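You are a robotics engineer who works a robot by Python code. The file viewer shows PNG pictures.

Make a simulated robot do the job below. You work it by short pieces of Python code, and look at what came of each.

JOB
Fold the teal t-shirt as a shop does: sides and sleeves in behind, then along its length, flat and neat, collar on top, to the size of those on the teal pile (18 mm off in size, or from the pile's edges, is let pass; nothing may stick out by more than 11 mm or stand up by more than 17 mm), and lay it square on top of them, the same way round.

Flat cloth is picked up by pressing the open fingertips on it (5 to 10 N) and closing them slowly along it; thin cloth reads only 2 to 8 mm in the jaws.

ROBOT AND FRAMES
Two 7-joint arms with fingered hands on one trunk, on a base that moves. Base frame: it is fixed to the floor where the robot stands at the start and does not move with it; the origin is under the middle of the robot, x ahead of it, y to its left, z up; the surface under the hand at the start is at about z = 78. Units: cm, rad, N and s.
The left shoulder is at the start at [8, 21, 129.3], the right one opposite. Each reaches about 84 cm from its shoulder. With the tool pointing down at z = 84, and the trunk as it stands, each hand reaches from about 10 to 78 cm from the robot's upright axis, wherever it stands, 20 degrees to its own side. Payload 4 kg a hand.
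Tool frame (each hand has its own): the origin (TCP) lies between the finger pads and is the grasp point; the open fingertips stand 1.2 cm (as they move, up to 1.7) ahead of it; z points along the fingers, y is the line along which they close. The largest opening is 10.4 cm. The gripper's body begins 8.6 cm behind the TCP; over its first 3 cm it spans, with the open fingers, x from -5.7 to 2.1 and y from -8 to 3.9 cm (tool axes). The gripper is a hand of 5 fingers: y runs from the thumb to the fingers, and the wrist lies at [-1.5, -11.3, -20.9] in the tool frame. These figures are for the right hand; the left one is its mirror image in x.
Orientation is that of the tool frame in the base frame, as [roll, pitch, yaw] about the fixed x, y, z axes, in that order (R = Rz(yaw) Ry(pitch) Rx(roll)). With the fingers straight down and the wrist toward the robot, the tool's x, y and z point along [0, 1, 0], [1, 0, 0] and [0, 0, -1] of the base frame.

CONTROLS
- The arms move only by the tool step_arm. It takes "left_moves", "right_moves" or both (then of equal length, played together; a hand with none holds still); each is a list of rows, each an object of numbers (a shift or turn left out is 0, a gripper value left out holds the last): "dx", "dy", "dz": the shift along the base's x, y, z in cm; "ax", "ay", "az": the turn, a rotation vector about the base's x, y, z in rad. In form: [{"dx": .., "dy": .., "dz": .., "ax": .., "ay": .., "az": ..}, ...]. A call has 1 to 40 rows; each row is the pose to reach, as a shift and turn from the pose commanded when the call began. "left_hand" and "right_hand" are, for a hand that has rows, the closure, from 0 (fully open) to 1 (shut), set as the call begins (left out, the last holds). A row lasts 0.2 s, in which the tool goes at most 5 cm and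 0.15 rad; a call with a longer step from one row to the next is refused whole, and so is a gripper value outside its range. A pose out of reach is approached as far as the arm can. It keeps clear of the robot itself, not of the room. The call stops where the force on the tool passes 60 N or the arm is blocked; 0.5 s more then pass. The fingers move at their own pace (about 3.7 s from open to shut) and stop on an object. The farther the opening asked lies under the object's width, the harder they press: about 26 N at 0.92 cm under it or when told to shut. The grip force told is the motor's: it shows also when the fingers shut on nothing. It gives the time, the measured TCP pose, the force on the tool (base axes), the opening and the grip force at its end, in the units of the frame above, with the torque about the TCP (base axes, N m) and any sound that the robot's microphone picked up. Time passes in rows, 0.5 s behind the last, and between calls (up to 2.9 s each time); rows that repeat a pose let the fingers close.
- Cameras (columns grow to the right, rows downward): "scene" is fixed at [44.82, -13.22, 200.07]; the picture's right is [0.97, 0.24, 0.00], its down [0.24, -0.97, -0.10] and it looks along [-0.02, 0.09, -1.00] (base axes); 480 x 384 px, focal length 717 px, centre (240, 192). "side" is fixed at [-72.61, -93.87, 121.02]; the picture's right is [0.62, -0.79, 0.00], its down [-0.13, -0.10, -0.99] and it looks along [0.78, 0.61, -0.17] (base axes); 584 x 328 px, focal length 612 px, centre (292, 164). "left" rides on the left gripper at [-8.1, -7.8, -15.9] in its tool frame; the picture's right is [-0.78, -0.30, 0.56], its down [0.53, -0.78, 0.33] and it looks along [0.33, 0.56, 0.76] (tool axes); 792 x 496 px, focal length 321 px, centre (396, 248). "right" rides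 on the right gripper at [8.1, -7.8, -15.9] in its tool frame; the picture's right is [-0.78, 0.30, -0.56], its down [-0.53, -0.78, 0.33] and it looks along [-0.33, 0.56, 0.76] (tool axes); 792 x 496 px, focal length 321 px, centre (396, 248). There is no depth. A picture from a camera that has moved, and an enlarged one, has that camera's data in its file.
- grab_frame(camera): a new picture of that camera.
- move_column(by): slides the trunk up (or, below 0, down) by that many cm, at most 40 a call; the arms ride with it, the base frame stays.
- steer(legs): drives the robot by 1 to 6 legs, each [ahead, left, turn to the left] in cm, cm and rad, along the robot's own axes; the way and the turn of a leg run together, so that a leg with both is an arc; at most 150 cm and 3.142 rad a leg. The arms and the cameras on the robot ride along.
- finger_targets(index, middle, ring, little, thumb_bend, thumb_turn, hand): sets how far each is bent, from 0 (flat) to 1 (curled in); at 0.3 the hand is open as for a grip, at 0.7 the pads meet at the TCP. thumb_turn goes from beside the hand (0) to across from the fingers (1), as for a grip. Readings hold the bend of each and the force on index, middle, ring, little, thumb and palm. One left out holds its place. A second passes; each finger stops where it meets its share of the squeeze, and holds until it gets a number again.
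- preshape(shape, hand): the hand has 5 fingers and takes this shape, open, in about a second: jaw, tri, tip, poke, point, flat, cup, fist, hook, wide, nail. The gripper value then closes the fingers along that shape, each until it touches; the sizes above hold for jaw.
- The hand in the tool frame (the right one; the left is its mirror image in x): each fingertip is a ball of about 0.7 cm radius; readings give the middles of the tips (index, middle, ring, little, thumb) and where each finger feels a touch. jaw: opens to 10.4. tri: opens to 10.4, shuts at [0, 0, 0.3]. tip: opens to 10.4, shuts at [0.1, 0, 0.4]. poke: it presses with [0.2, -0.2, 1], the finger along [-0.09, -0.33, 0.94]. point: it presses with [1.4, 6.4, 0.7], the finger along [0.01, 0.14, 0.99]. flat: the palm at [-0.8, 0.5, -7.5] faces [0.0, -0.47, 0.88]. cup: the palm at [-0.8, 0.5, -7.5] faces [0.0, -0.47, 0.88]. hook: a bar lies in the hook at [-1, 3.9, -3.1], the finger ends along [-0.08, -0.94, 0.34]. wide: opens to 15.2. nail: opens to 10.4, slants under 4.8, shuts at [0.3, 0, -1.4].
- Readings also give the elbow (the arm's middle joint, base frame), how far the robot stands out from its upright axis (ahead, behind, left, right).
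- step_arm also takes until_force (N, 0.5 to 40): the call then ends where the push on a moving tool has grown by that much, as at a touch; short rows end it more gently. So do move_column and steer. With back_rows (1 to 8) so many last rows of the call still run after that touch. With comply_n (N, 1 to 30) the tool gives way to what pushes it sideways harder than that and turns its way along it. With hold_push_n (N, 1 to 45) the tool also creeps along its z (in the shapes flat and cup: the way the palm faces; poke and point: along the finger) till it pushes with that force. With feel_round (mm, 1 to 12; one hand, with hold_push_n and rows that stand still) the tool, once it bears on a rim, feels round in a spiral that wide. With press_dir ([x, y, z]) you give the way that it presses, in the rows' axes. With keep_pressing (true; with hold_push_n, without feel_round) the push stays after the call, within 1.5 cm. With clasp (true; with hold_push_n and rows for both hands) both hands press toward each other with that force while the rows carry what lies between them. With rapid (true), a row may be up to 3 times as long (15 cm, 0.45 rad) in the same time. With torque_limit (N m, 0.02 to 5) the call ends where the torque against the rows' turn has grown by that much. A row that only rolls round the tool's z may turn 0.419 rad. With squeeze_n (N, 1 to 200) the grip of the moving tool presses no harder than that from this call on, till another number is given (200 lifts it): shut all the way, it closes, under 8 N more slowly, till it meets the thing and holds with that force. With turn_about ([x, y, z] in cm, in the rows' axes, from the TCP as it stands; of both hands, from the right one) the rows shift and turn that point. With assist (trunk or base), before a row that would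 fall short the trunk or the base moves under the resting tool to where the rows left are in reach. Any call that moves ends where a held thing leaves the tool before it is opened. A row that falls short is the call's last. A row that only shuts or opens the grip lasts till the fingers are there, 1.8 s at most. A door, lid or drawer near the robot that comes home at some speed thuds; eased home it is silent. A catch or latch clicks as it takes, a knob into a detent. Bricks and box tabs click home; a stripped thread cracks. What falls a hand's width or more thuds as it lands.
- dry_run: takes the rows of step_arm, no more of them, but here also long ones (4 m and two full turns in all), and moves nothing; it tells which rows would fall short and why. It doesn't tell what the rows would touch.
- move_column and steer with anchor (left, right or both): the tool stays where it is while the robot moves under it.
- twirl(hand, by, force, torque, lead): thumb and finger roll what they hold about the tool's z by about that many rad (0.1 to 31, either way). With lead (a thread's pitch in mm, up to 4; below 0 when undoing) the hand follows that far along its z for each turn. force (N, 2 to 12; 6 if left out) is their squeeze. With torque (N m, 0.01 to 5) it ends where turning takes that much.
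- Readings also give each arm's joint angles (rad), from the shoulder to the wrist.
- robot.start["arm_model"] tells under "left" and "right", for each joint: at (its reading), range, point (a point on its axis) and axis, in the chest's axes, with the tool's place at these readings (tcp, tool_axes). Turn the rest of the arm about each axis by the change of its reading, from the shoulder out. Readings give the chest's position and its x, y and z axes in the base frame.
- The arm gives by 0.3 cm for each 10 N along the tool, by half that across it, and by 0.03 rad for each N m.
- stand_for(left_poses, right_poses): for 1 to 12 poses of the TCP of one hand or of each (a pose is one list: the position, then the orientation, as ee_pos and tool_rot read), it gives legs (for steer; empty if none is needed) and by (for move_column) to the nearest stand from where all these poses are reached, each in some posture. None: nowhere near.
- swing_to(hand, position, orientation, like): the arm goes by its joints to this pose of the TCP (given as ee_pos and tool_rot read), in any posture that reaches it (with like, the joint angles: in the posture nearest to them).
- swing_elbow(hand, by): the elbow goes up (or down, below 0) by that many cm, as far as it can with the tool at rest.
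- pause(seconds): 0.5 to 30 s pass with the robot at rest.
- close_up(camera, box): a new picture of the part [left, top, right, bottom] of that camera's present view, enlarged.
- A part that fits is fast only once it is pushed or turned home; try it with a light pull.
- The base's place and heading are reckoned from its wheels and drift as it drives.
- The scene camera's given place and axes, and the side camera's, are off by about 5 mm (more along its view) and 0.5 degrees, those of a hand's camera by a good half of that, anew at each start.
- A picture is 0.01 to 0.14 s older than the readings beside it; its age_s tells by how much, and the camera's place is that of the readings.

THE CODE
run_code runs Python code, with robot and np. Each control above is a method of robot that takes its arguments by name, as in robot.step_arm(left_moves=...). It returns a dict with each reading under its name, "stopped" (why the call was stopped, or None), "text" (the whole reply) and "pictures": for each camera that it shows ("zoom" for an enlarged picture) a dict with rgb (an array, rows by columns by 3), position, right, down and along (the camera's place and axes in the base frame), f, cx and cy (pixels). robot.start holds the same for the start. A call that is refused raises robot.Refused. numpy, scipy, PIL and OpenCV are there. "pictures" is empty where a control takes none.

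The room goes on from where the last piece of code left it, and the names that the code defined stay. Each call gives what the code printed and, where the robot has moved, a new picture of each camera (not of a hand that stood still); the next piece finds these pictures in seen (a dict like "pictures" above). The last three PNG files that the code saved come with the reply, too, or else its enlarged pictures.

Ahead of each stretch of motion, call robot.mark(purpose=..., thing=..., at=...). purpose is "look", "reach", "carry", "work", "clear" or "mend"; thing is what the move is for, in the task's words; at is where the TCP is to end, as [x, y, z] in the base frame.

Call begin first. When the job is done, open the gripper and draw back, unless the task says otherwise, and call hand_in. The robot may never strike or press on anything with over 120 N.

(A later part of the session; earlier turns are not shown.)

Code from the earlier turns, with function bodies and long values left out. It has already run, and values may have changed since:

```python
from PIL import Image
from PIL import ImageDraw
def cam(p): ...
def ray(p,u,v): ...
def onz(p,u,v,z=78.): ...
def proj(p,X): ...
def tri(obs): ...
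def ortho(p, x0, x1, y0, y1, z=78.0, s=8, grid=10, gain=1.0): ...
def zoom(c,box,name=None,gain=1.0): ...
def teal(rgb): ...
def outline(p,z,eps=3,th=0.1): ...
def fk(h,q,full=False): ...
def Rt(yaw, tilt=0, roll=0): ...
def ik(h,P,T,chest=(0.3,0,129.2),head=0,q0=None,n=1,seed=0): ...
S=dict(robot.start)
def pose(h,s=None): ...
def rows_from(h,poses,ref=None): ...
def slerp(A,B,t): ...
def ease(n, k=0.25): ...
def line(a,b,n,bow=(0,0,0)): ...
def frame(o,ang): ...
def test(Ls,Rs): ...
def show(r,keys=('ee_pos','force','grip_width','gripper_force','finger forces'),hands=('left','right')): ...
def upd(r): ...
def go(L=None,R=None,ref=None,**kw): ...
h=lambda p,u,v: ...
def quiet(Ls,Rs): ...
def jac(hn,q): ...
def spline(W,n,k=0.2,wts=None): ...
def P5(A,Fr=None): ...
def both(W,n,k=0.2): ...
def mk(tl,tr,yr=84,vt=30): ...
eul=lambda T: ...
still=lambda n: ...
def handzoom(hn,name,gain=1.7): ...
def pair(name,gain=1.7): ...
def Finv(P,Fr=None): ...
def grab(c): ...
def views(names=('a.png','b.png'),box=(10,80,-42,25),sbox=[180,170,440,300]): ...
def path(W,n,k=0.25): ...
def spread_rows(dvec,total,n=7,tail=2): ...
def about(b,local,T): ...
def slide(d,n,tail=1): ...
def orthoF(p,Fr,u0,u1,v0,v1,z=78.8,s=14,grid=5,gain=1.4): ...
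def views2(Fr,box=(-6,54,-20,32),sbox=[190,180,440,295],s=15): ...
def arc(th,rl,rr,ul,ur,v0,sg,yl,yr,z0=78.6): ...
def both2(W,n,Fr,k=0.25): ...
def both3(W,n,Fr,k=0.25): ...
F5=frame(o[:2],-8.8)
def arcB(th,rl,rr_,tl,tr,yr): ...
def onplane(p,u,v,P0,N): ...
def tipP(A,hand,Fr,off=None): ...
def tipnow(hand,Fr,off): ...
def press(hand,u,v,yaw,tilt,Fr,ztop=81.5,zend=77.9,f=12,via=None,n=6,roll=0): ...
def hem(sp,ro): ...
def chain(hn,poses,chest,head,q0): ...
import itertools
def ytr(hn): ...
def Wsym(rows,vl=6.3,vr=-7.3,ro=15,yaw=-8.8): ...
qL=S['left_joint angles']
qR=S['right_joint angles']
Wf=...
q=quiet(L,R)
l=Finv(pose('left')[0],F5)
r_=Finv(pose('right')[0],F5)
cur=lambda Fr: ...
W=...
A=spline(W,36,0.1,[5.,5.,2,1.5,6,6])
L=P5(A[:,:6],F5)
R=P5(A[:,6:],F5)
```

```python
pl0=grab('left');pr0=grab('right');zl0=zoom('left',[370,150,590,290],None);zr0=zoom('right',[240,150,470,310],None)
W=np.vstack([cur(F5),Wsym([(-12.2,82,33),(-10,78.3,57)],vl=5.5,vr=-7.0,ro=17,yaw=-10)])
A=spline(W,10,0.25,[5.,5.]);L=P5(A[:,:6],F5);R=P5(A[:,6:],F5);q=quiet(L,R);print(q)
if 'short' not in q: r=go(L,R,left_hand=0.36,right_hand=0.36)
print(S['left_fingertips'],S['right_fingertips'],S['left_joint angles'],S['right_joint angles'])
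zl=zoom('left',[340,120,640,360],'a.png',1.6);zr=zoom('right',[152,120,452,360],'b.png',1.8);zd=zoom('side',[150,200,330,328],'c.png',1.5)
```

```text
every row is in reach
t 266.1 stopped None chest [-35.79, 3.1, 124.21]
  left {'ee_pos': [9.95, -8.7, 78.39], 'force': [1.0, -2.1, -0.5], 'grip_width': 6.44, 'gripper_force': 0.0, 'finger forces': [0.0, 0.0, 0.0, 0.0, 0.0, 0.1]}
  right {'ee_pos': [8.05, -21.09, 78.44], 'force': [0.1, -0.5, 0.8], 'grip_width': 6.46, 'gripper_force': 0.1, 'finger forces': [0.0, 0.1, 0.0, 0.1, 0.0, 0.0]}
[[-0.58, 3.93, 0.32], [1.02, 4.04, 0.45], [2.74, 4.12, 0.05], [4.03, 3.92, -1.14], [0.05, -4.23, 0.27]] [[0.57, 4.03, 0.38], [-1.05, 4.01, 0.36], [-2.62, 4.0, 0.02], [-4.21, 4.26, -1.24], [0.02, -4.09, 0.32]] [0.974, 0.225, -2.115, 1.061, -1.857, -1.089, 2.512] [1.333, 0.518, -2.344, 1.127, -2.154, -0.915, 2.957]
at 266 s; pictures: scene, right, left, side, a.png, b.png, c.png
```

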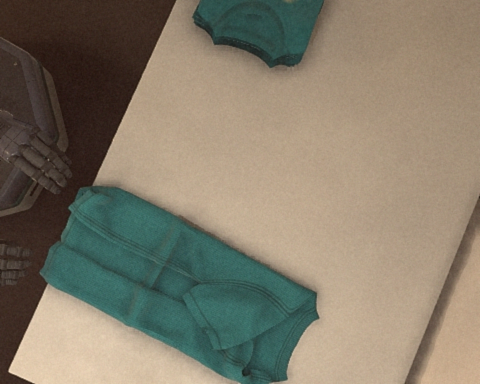

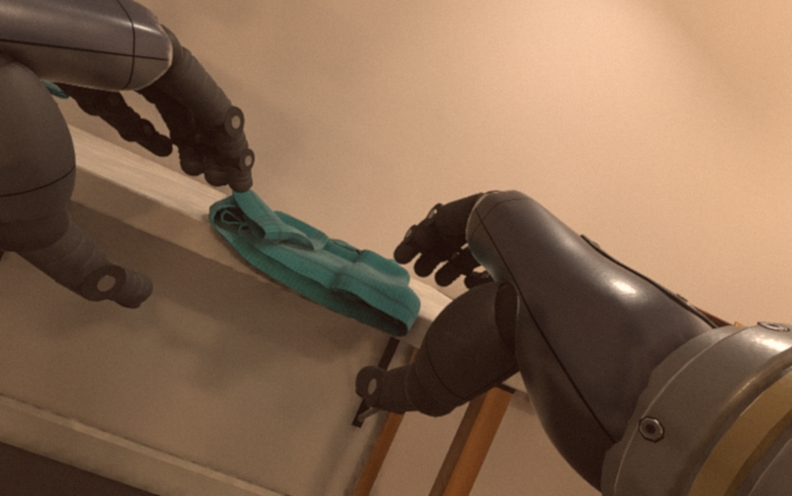

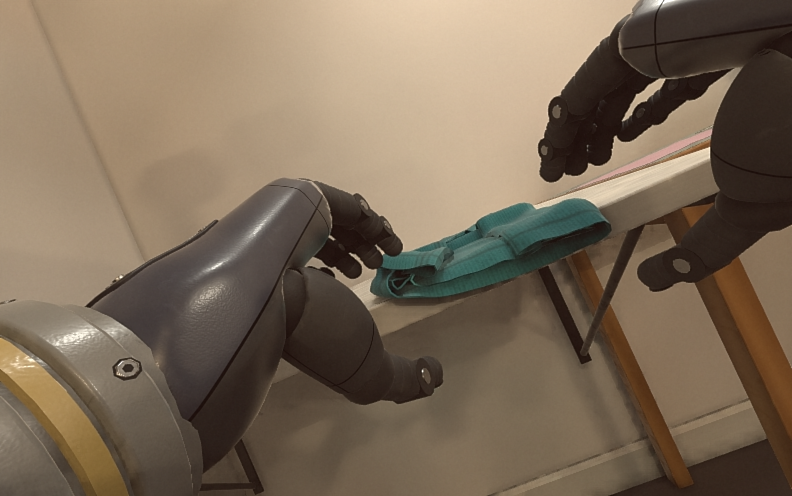

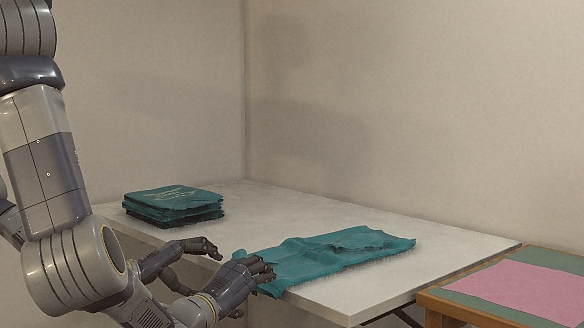

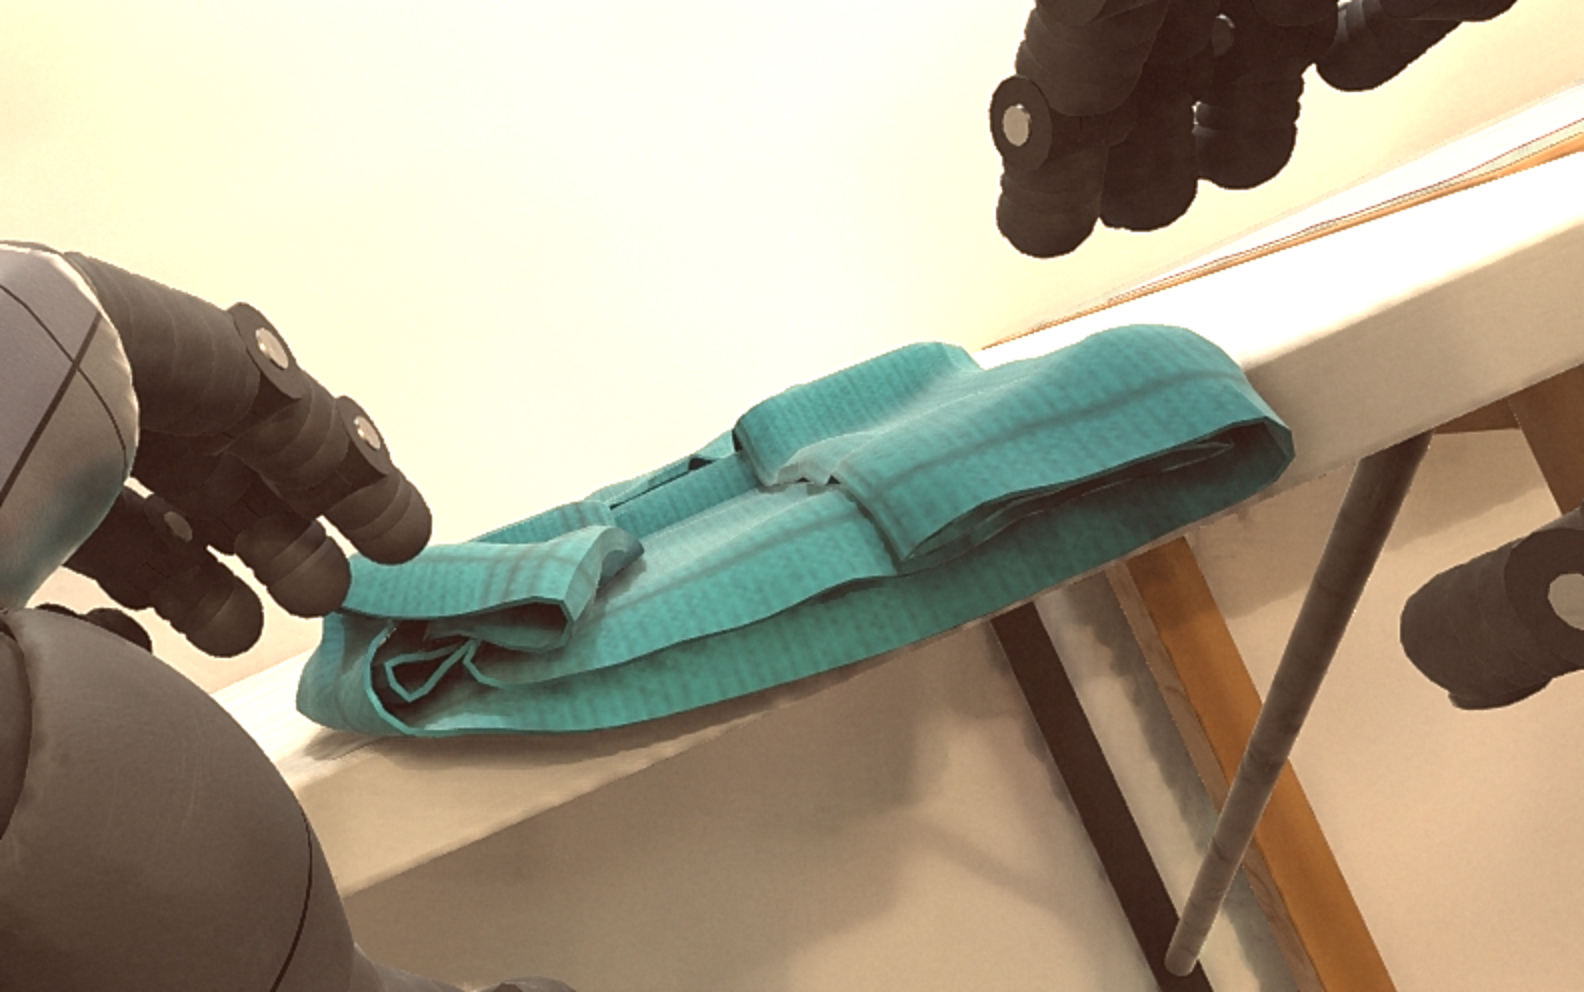

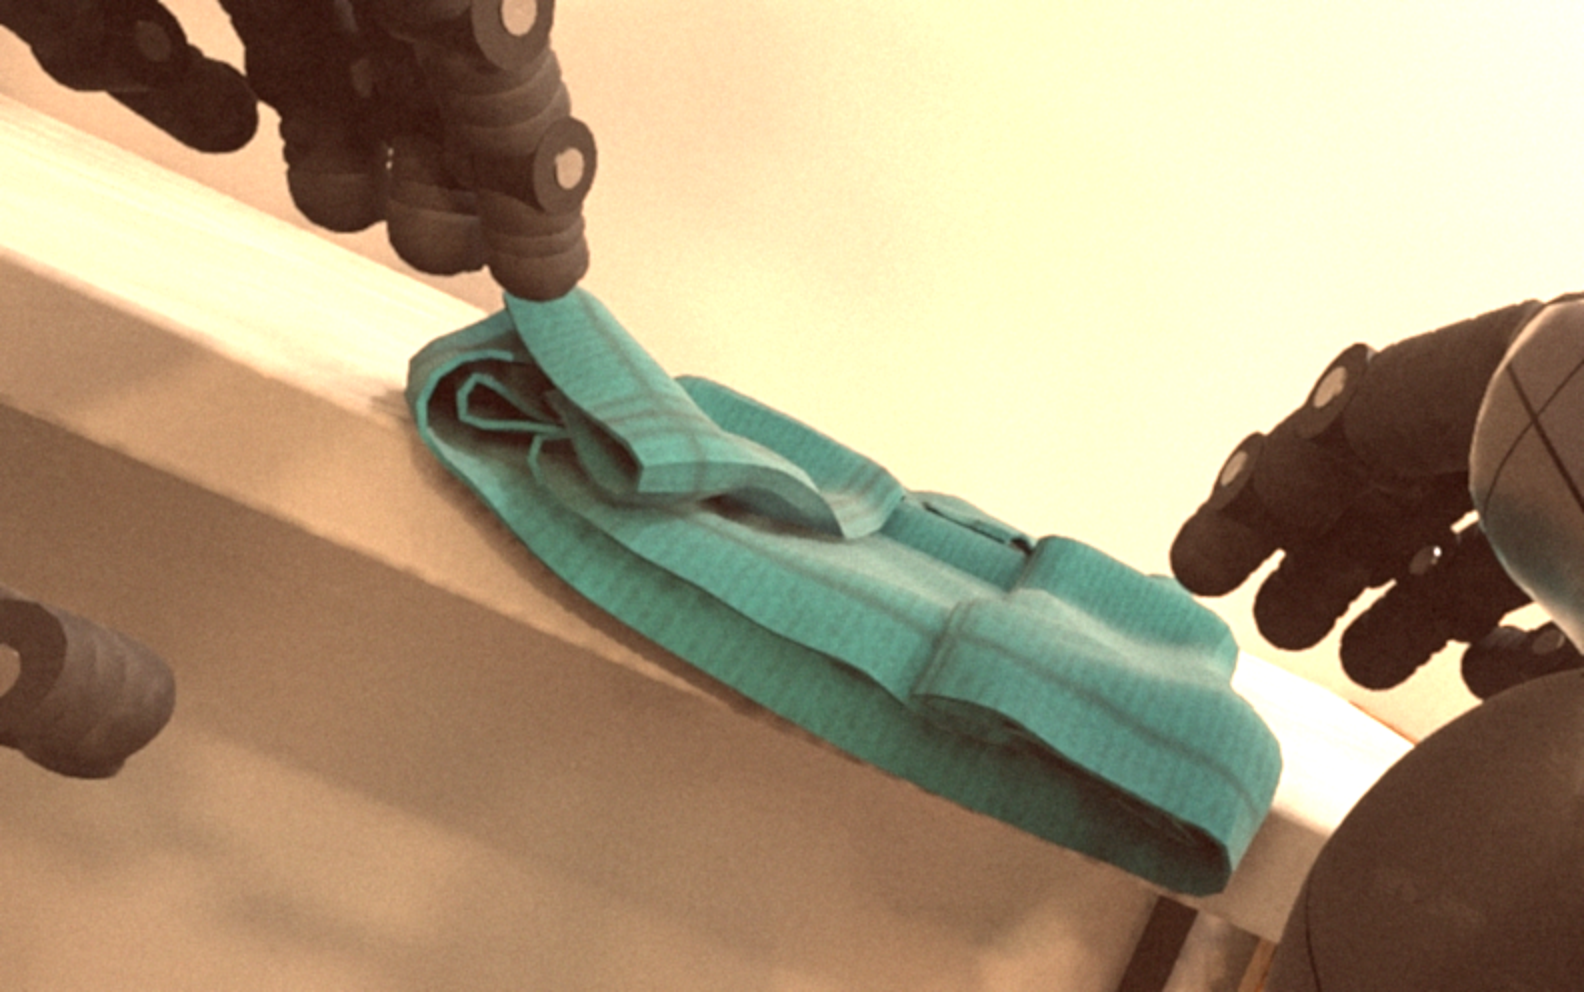

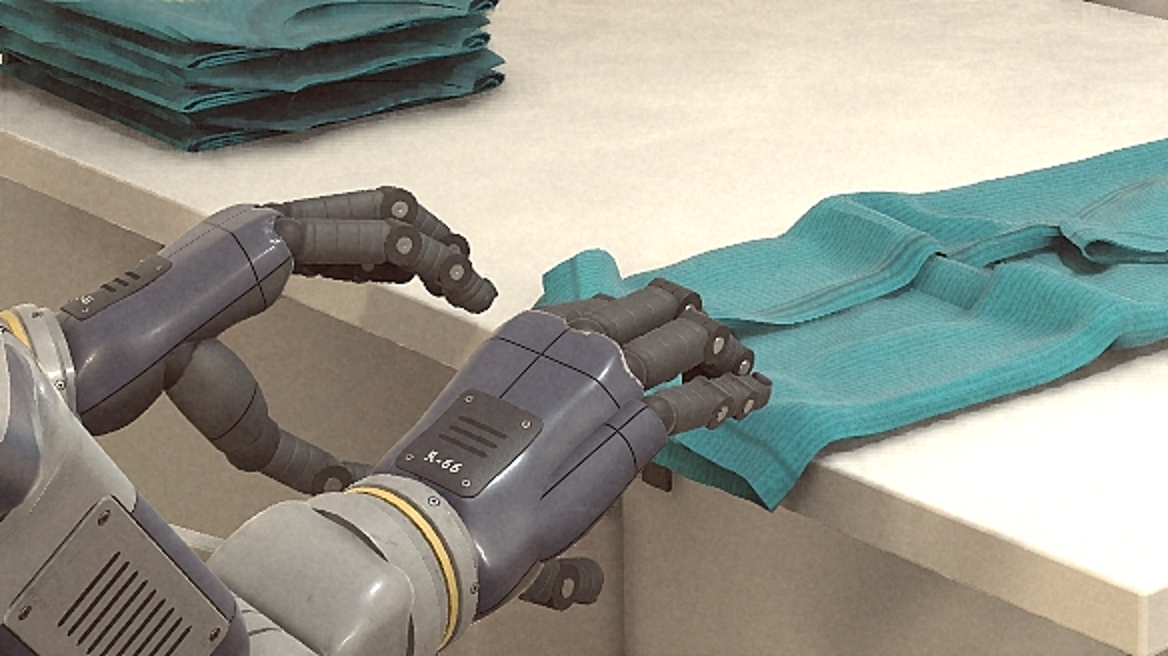

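```python
for nm,a_,b_ in [('flapB tip',(565,600),(640,465)),('flapA inner',(905,558),(915,695)),('A corner',(1290,440),(1228,870)),('B loop',(388,662),(470,378)),('kink',(470,642),(540,437))]:
    o=tri([h(zl,*a_),h(zr,*b_)]);print(nm,Finv(o[0],F5),o[1])
zs=zoom('scene',[0,150,180,294],None)
def tips(hn):
    P,T=pose(hn);return np.array([P+T@np.array(t) for t in S[hn+'_fingertips']])
I=Image.fromarray(np.clip(zs['rgb'].astype(float)*2.2,0,255).astype(np.uint8)).resize((1440,1152),Image.BICUBIC);D=ImageDraw.Draw(I)
for hn in ('left','right'):
    for a in proj(zs,tips(hn))*3: D.ellipse([a[0]-33,a[1]-33,a[0]+33,a[1]+33],outline=(255,255,0))
    print(hn,[list(Finv(t,F5)) for t in tips(hn)])
I.save('a.png')
# table edge in the hand cameras: intersect upper/lower front edge with z planes is weak, so draw candidates
for z_,nm in ((zl,'b.png'),(zr,'c.png')):
    I=Image.fromarray(np.clip(z_['rgb'].astype(float)*1.5,0,255).astype(np.uint8)).resize((1584,992),Image.BICUBIC);D=ImageDraw.Draw(I)
    for zz in (78,75.5):
        a=proj(z_,np.array([F5(-3.25-0.01*(10-v),v,zz) for v in np.arange(-16,18,2)]))*2
        for q_,v in zip(a,np.arange(-16,18,2)): D.ellipse([q_[0]-3,q_[1]-3,q_[0]+3,q_[1]+3],fill=(255,0,0));D.text((q_[0]+4,q_[1]),'%d'%v,fill=(255,0,0))
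    I.save(nm)
```

```text
flapB tip [-6.46  2.38 79.31] [array([3.7, 6.4]), array([ 2.7, -7.1])]
flapA inner [-5.78 -3.24 77.52] [array([4.1, 6.4]), array([ 2.5, -7. ])]
A corner [-6.5  -9.42 76.93] [array([3.4, 4.8]), array([ 1.7, -5.2])]
B loop [-5.63  5.68 79.46] [array([4.4, 7.5]), array([ 3.1, -8.6])]
kink [-6.01  4.16 79.15] [array([5.8, 9.4]), array([  3.6, -10.9])]
left [[np.float64(-7.99), np.float64(4.81), np.float64(81.62)], [np.float64(-7.4), np.float64(6.29), np.float64(81.39)], [np.float64(-7.22), np.float64(8.04), np.float64(81.39)], [np.float64(-7.94), np.float64(9.64), np.float64(81.63)], [np.float64(-12.28), np.float64(5.51), np.float64(74.69)]]
right [[np.float64(-7.84), np.float64(-6.43), np.float64(81.72)], [np.float64(-7.5), np.float64(-8.0), np.float64(81.46)], [np.float64(-7.43), np.float64(-9.6), np.float64(81.37)], [np.float64(-7.95), np.float64(-11.48), np.float64(81.99)], [np.float64(-12.16), np.float64(-6.88), np.float64(74.84)]]
at 266 s; pictures: a.png, b.png, c.png
```

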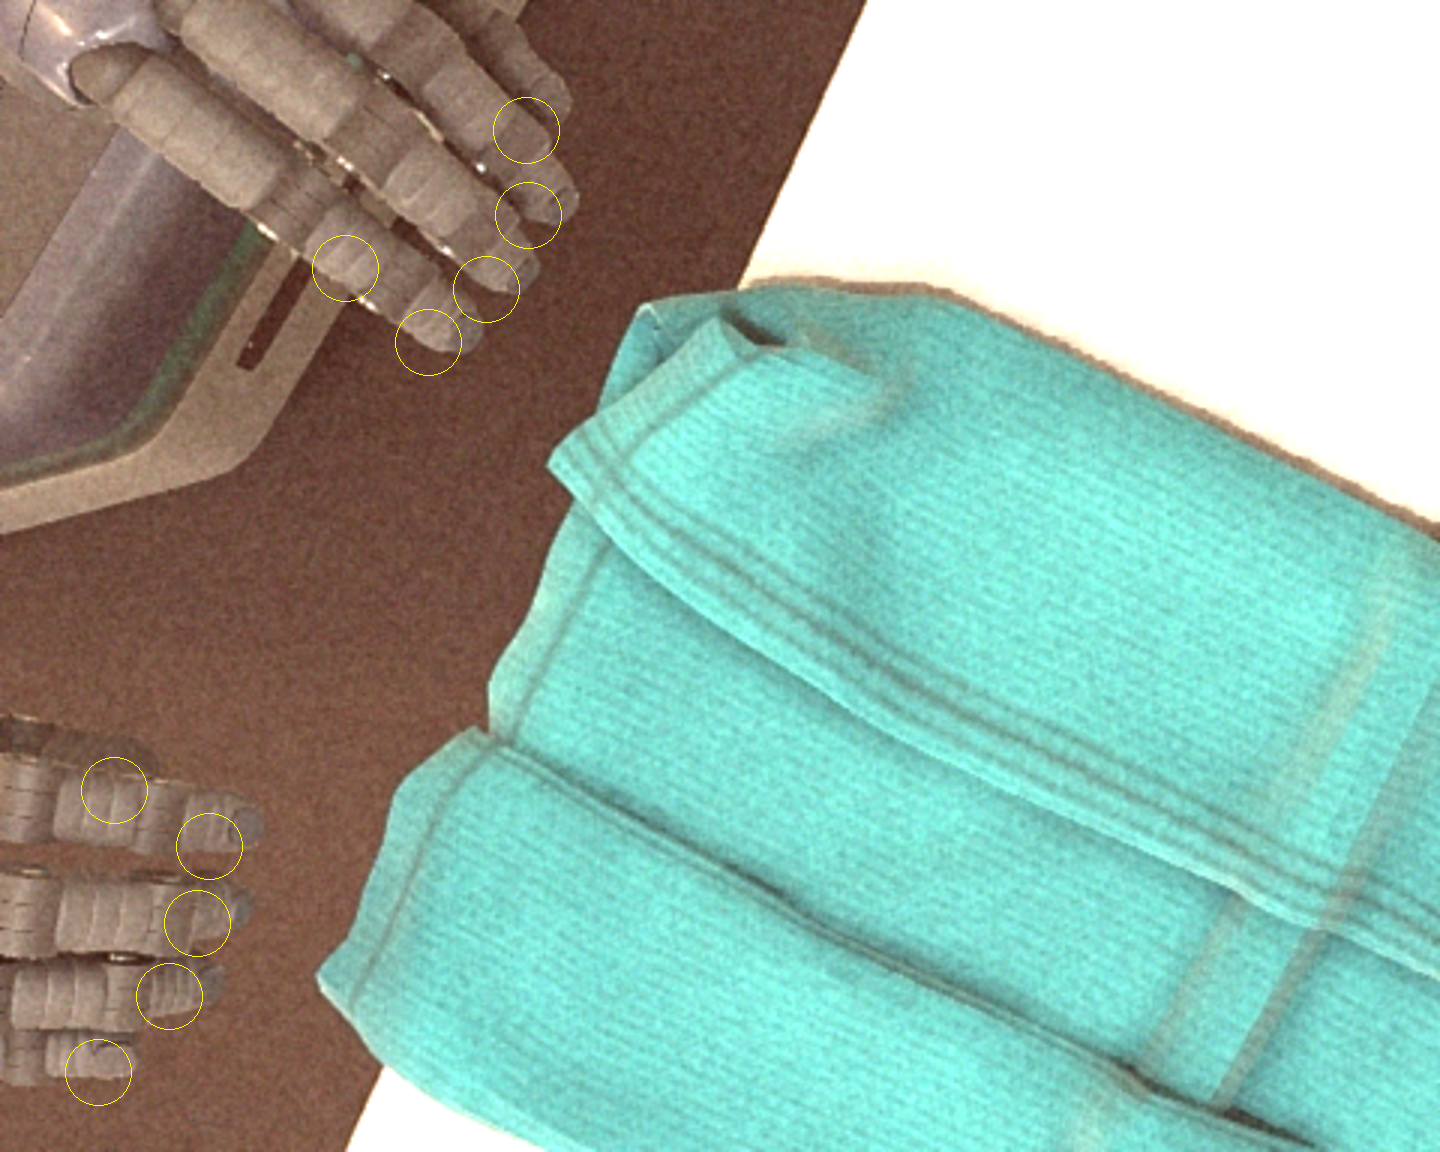

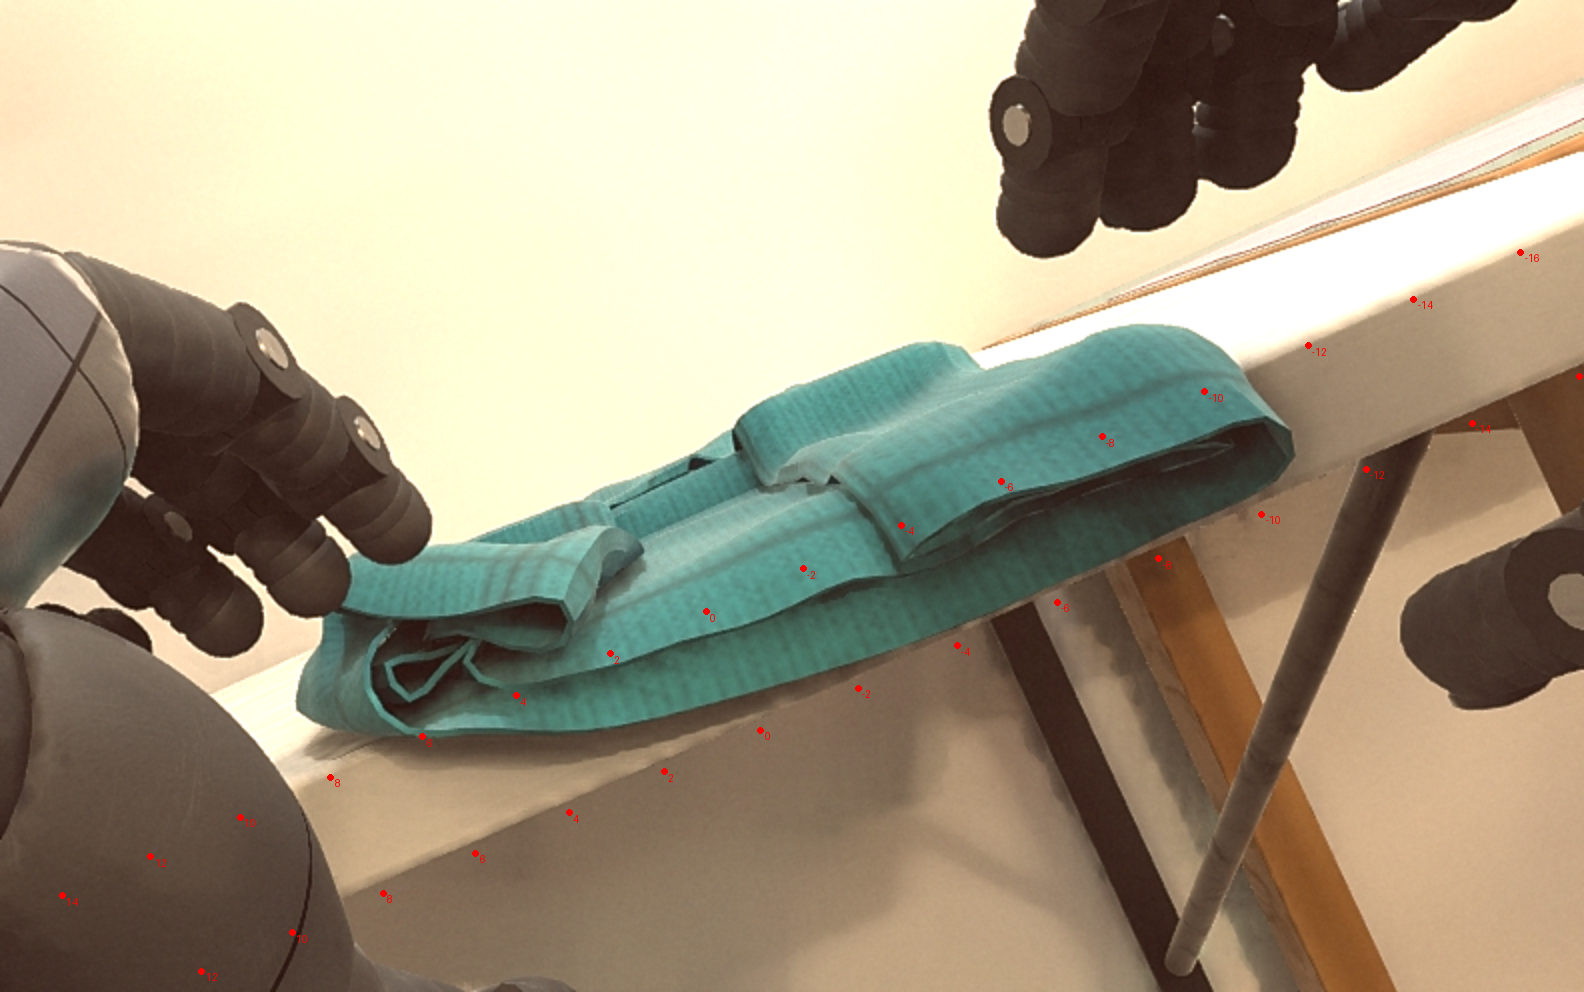

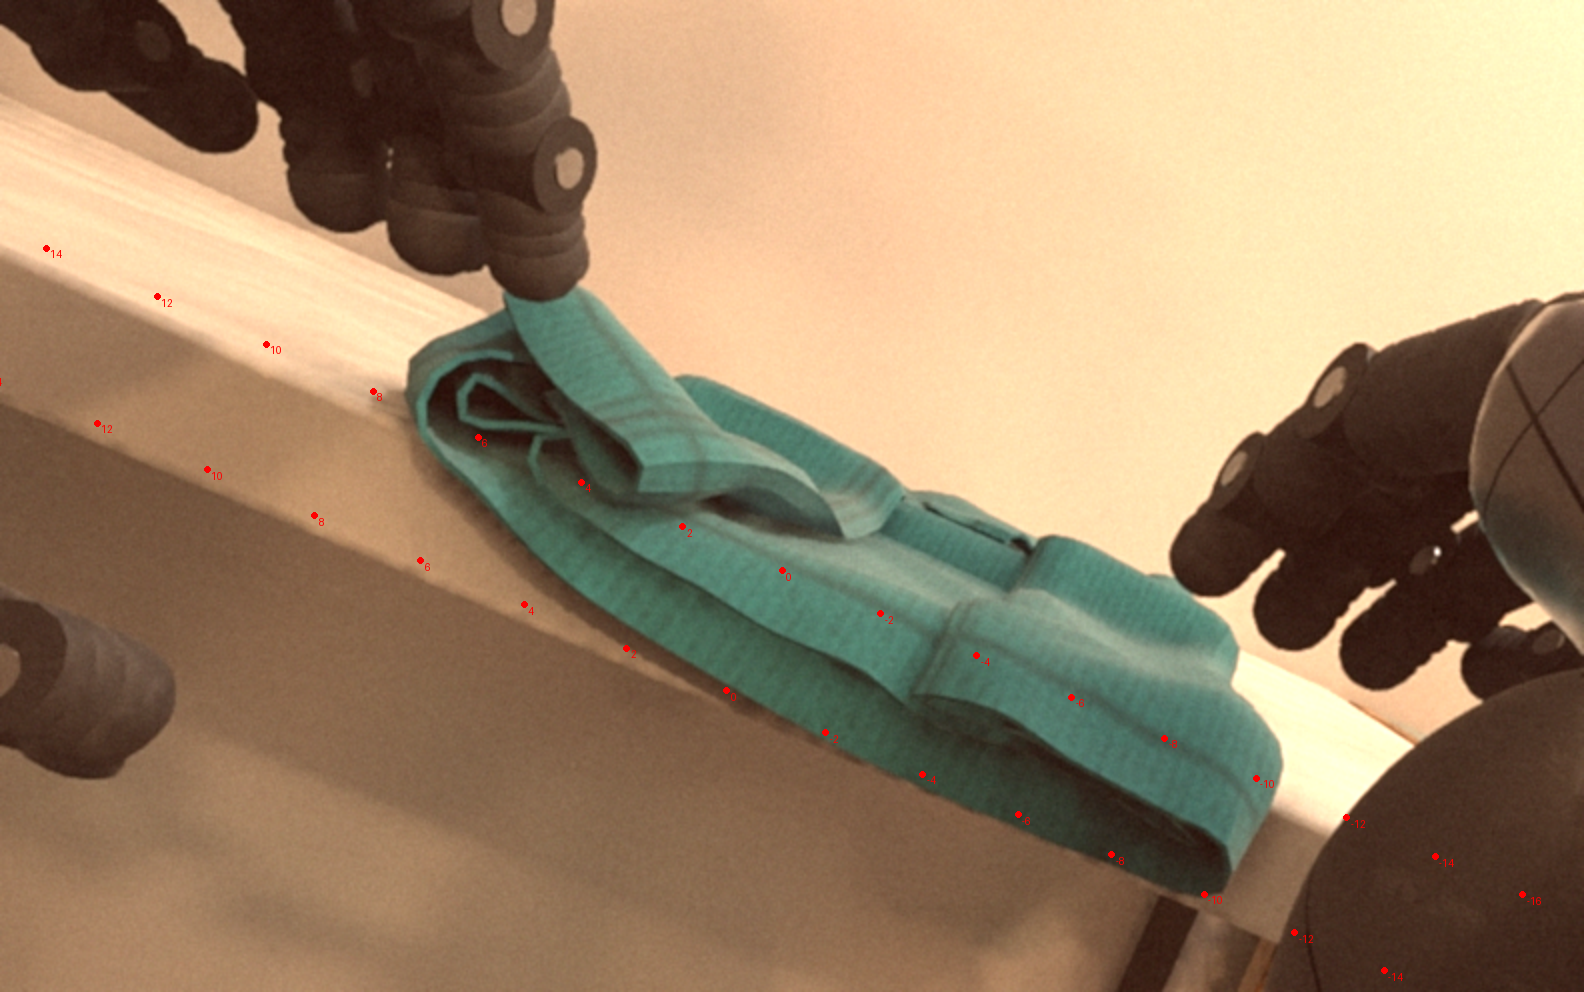

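```python
def thumbP(A,off,Fr):
    return [(Fr(*a[:3])-Rt(*a[3:])@np.array(off),Rt(*a[3:])) for a in A]
tl=Finv(tips('left')[4],F5);tr=Finv(tips('right')[4],F5)
offL0=np.array([0,-4.15,0.3]);offR0=np.array([0,-4.1,0.3])
yl=[-10,57,-18];yr=[-10,56,18]
W=np.array([[*tl,*ytr('left'),*tr,*ytr('right')],
 [-7.5,4.9,75.2,*yl,-7.6,-7.0,74.5,*yr],
 [-4.9,4.8,75.7,*yl,-5.0,-7.0,74.55,*yr],
 [-4.5,4.8,76.3,*yl,-4.65,-7.0,75.3,*yr],
 [-4.55,4.8,77.0,*yl,-5.05,-7.0,76.2,*yr],
 [-4.6,4.8,77.6,*yl,-5.2,-7.0,77.1,*yr],
 [-4.5,4.8,78.0,*yl,-4.8,-7.0,77.7,*yr]])
A=spline(W,20,0.15,[3.,2.5,1.3,1.3,1.2,1.2]);L=thumbP(A[:,:6],offL0,F5);R=thumbP(A[:,6:],offR0,F5);q=quiet(L,R);print(q)
robot.mark(purpose='reach',thing='teal t-shirt, overhanging hem',at=[float(x) for x in L[-1][0]])
if 'short' not in q:
    r=go(L,R)
    print(Finv(tips('left')[4],F5),Finv(tips('right')[4],F5))
    zl=zoom('left',[340,150,720,440],'a.png',1.6);zr=zoom('right',[72,150,452,440],'b.png',1.8);zd=zoom('side',[190,220,330,320],'c.png',1.5)
```

```text
every row is in reach
t 270.6 stopped None chest [-35.73, 3.08, 124.23]
  left {'ee_pos': [17.52, -10.46, 81.65], 'force': [2.1, -3.6, -1.8], 'grip_width': 6.44, 'gripper_force': 0.1, 'finger forces': [0.0, 0.0, 0.0, 0.1, 0.1, 0.0]}
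  right {'ee_pos': [15.42, -22.32, 81.2], 'force': [0.1, -1.8, 0.6], 'grip_width': 6.46, 'gripper_force': 0.0, 'finger forces': [0.1, 0.0, 0.0, 0.0, 0.0, 0.0]}
[-4.55  4.92 77.96] [-4.77 -6.96 77.64]
at 271 s; pictures: scene, right, left, side, a.png, b.png, c.png
```

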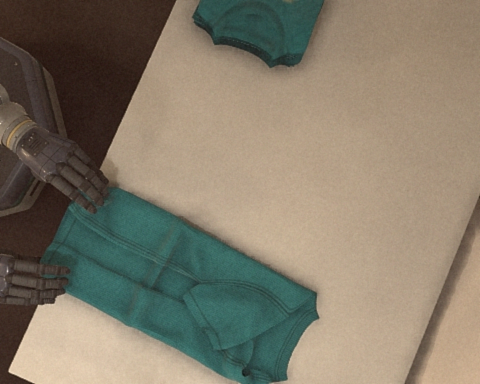

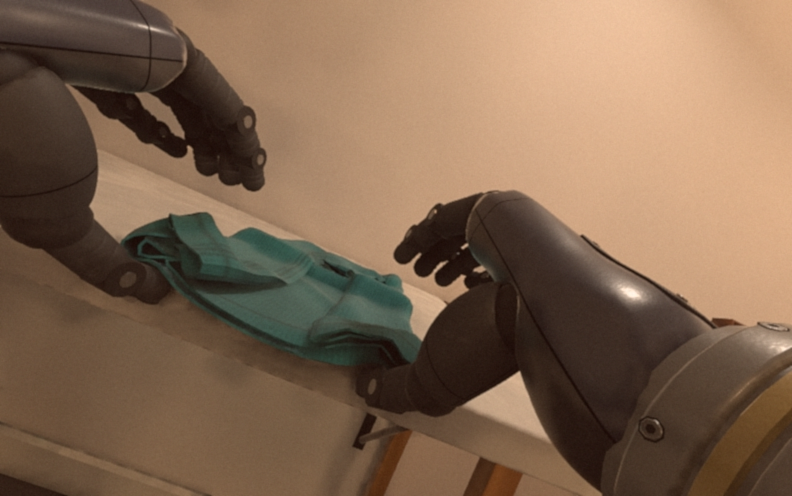

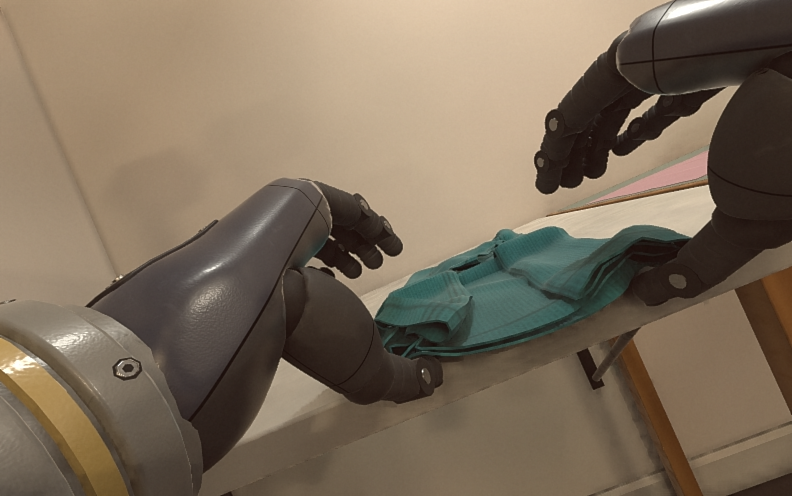

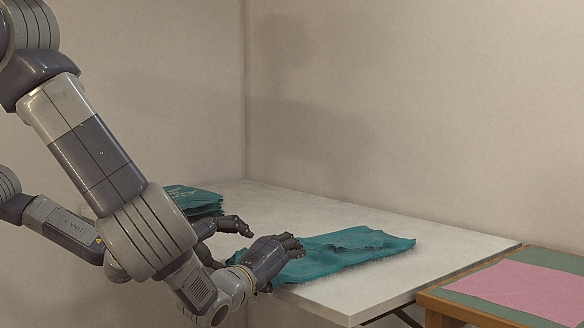

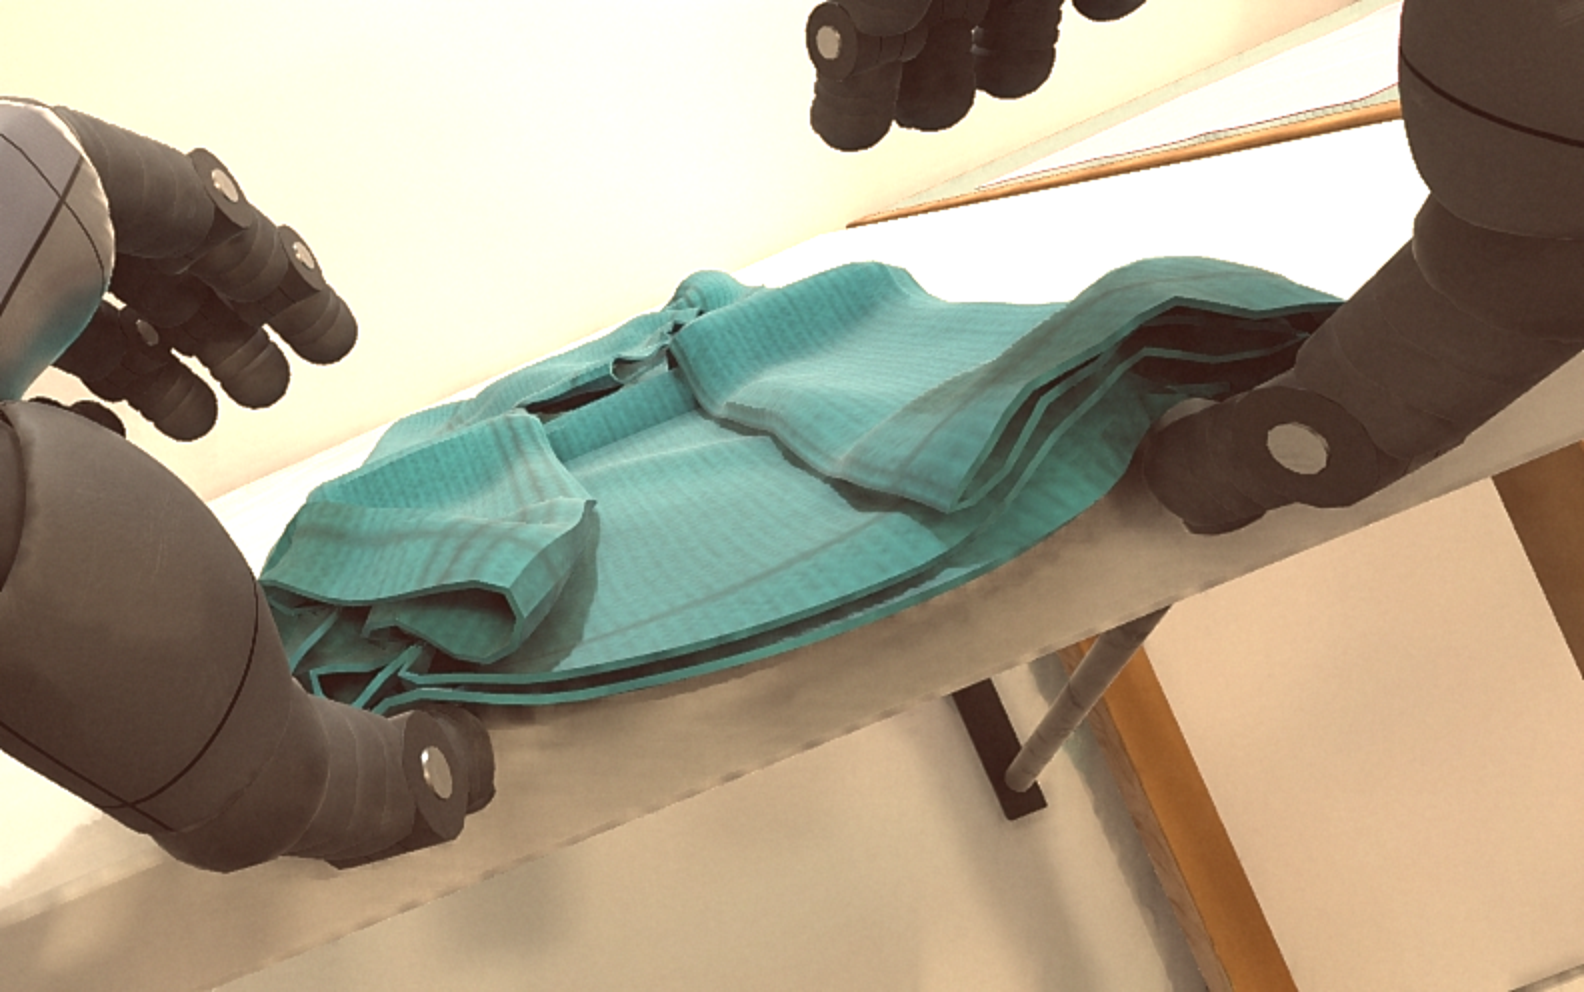

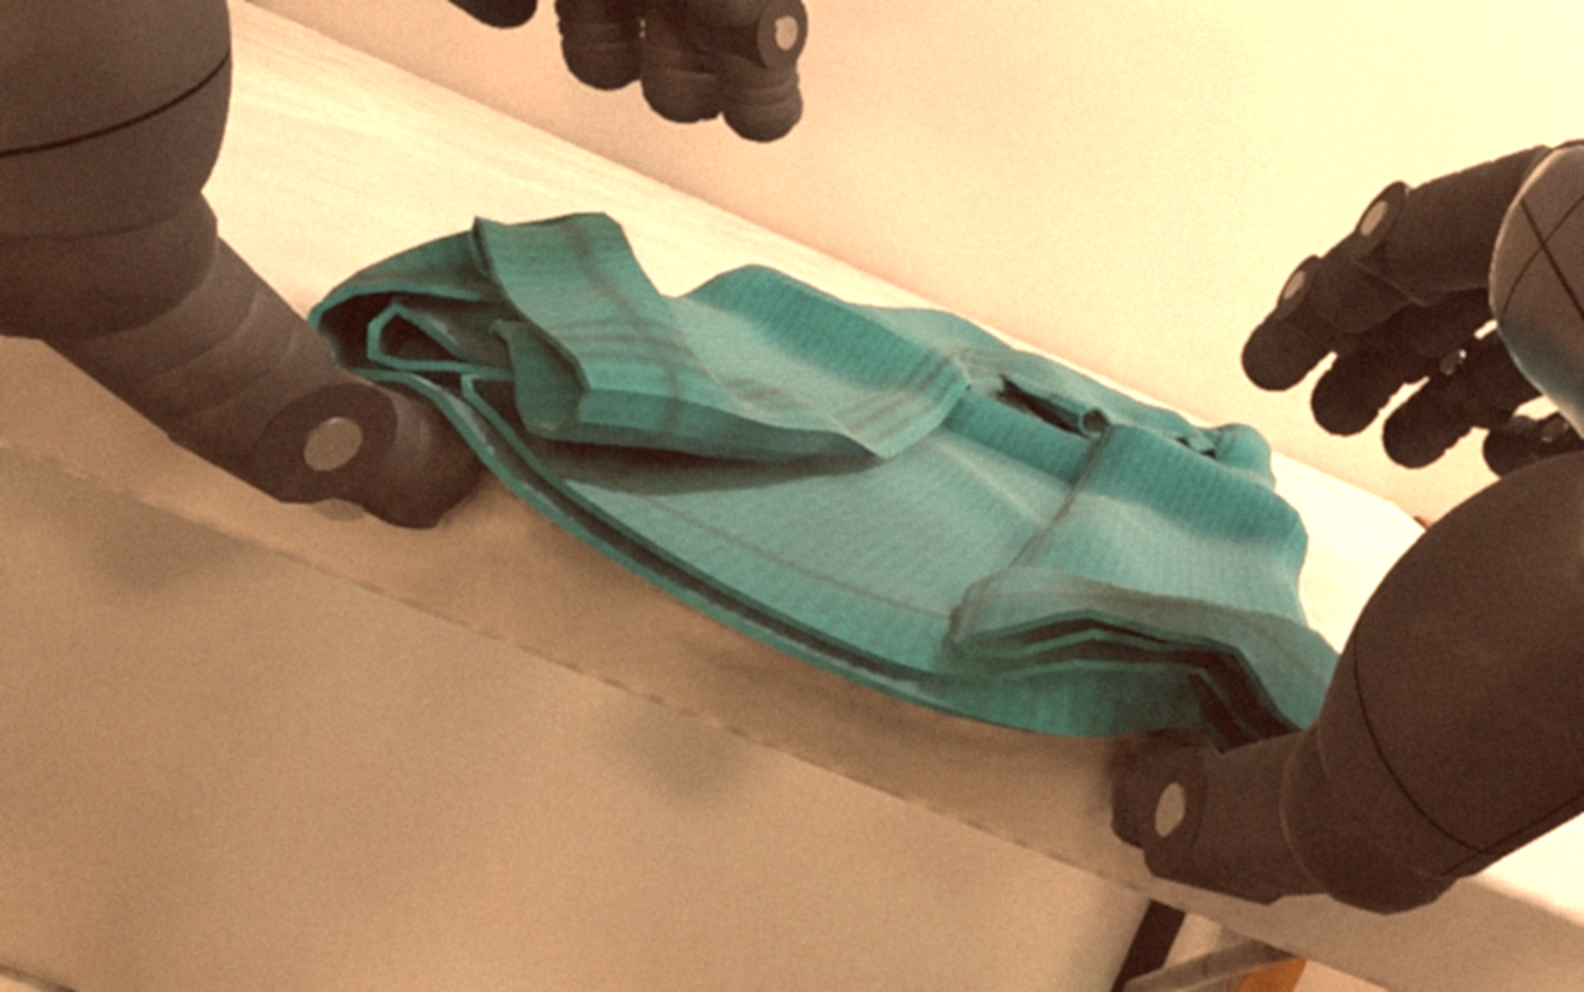

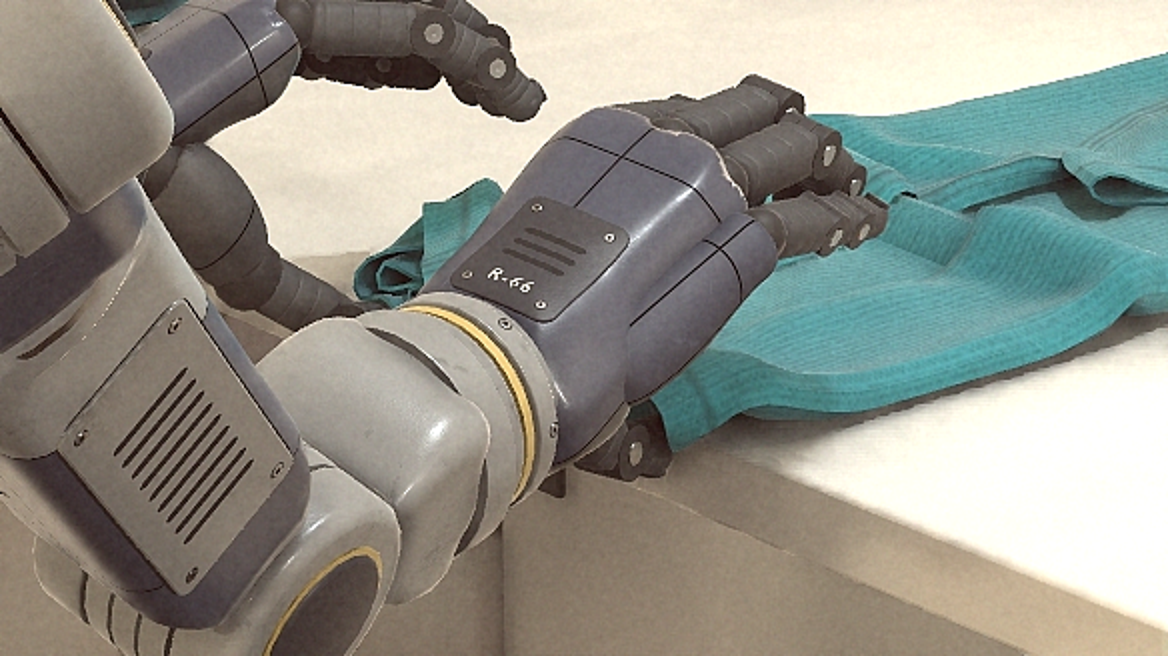

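```python
zl=zoom('left',[590,215,720,315],'a.png',2.3);zr=zoom('right',[310,315,440,415],'b.png',2.6);zd=zoom('side',[255,268,295,298],'c.png',1.7)
```

```text
at 271 s; pictures: a.png, b.png, c.png
```

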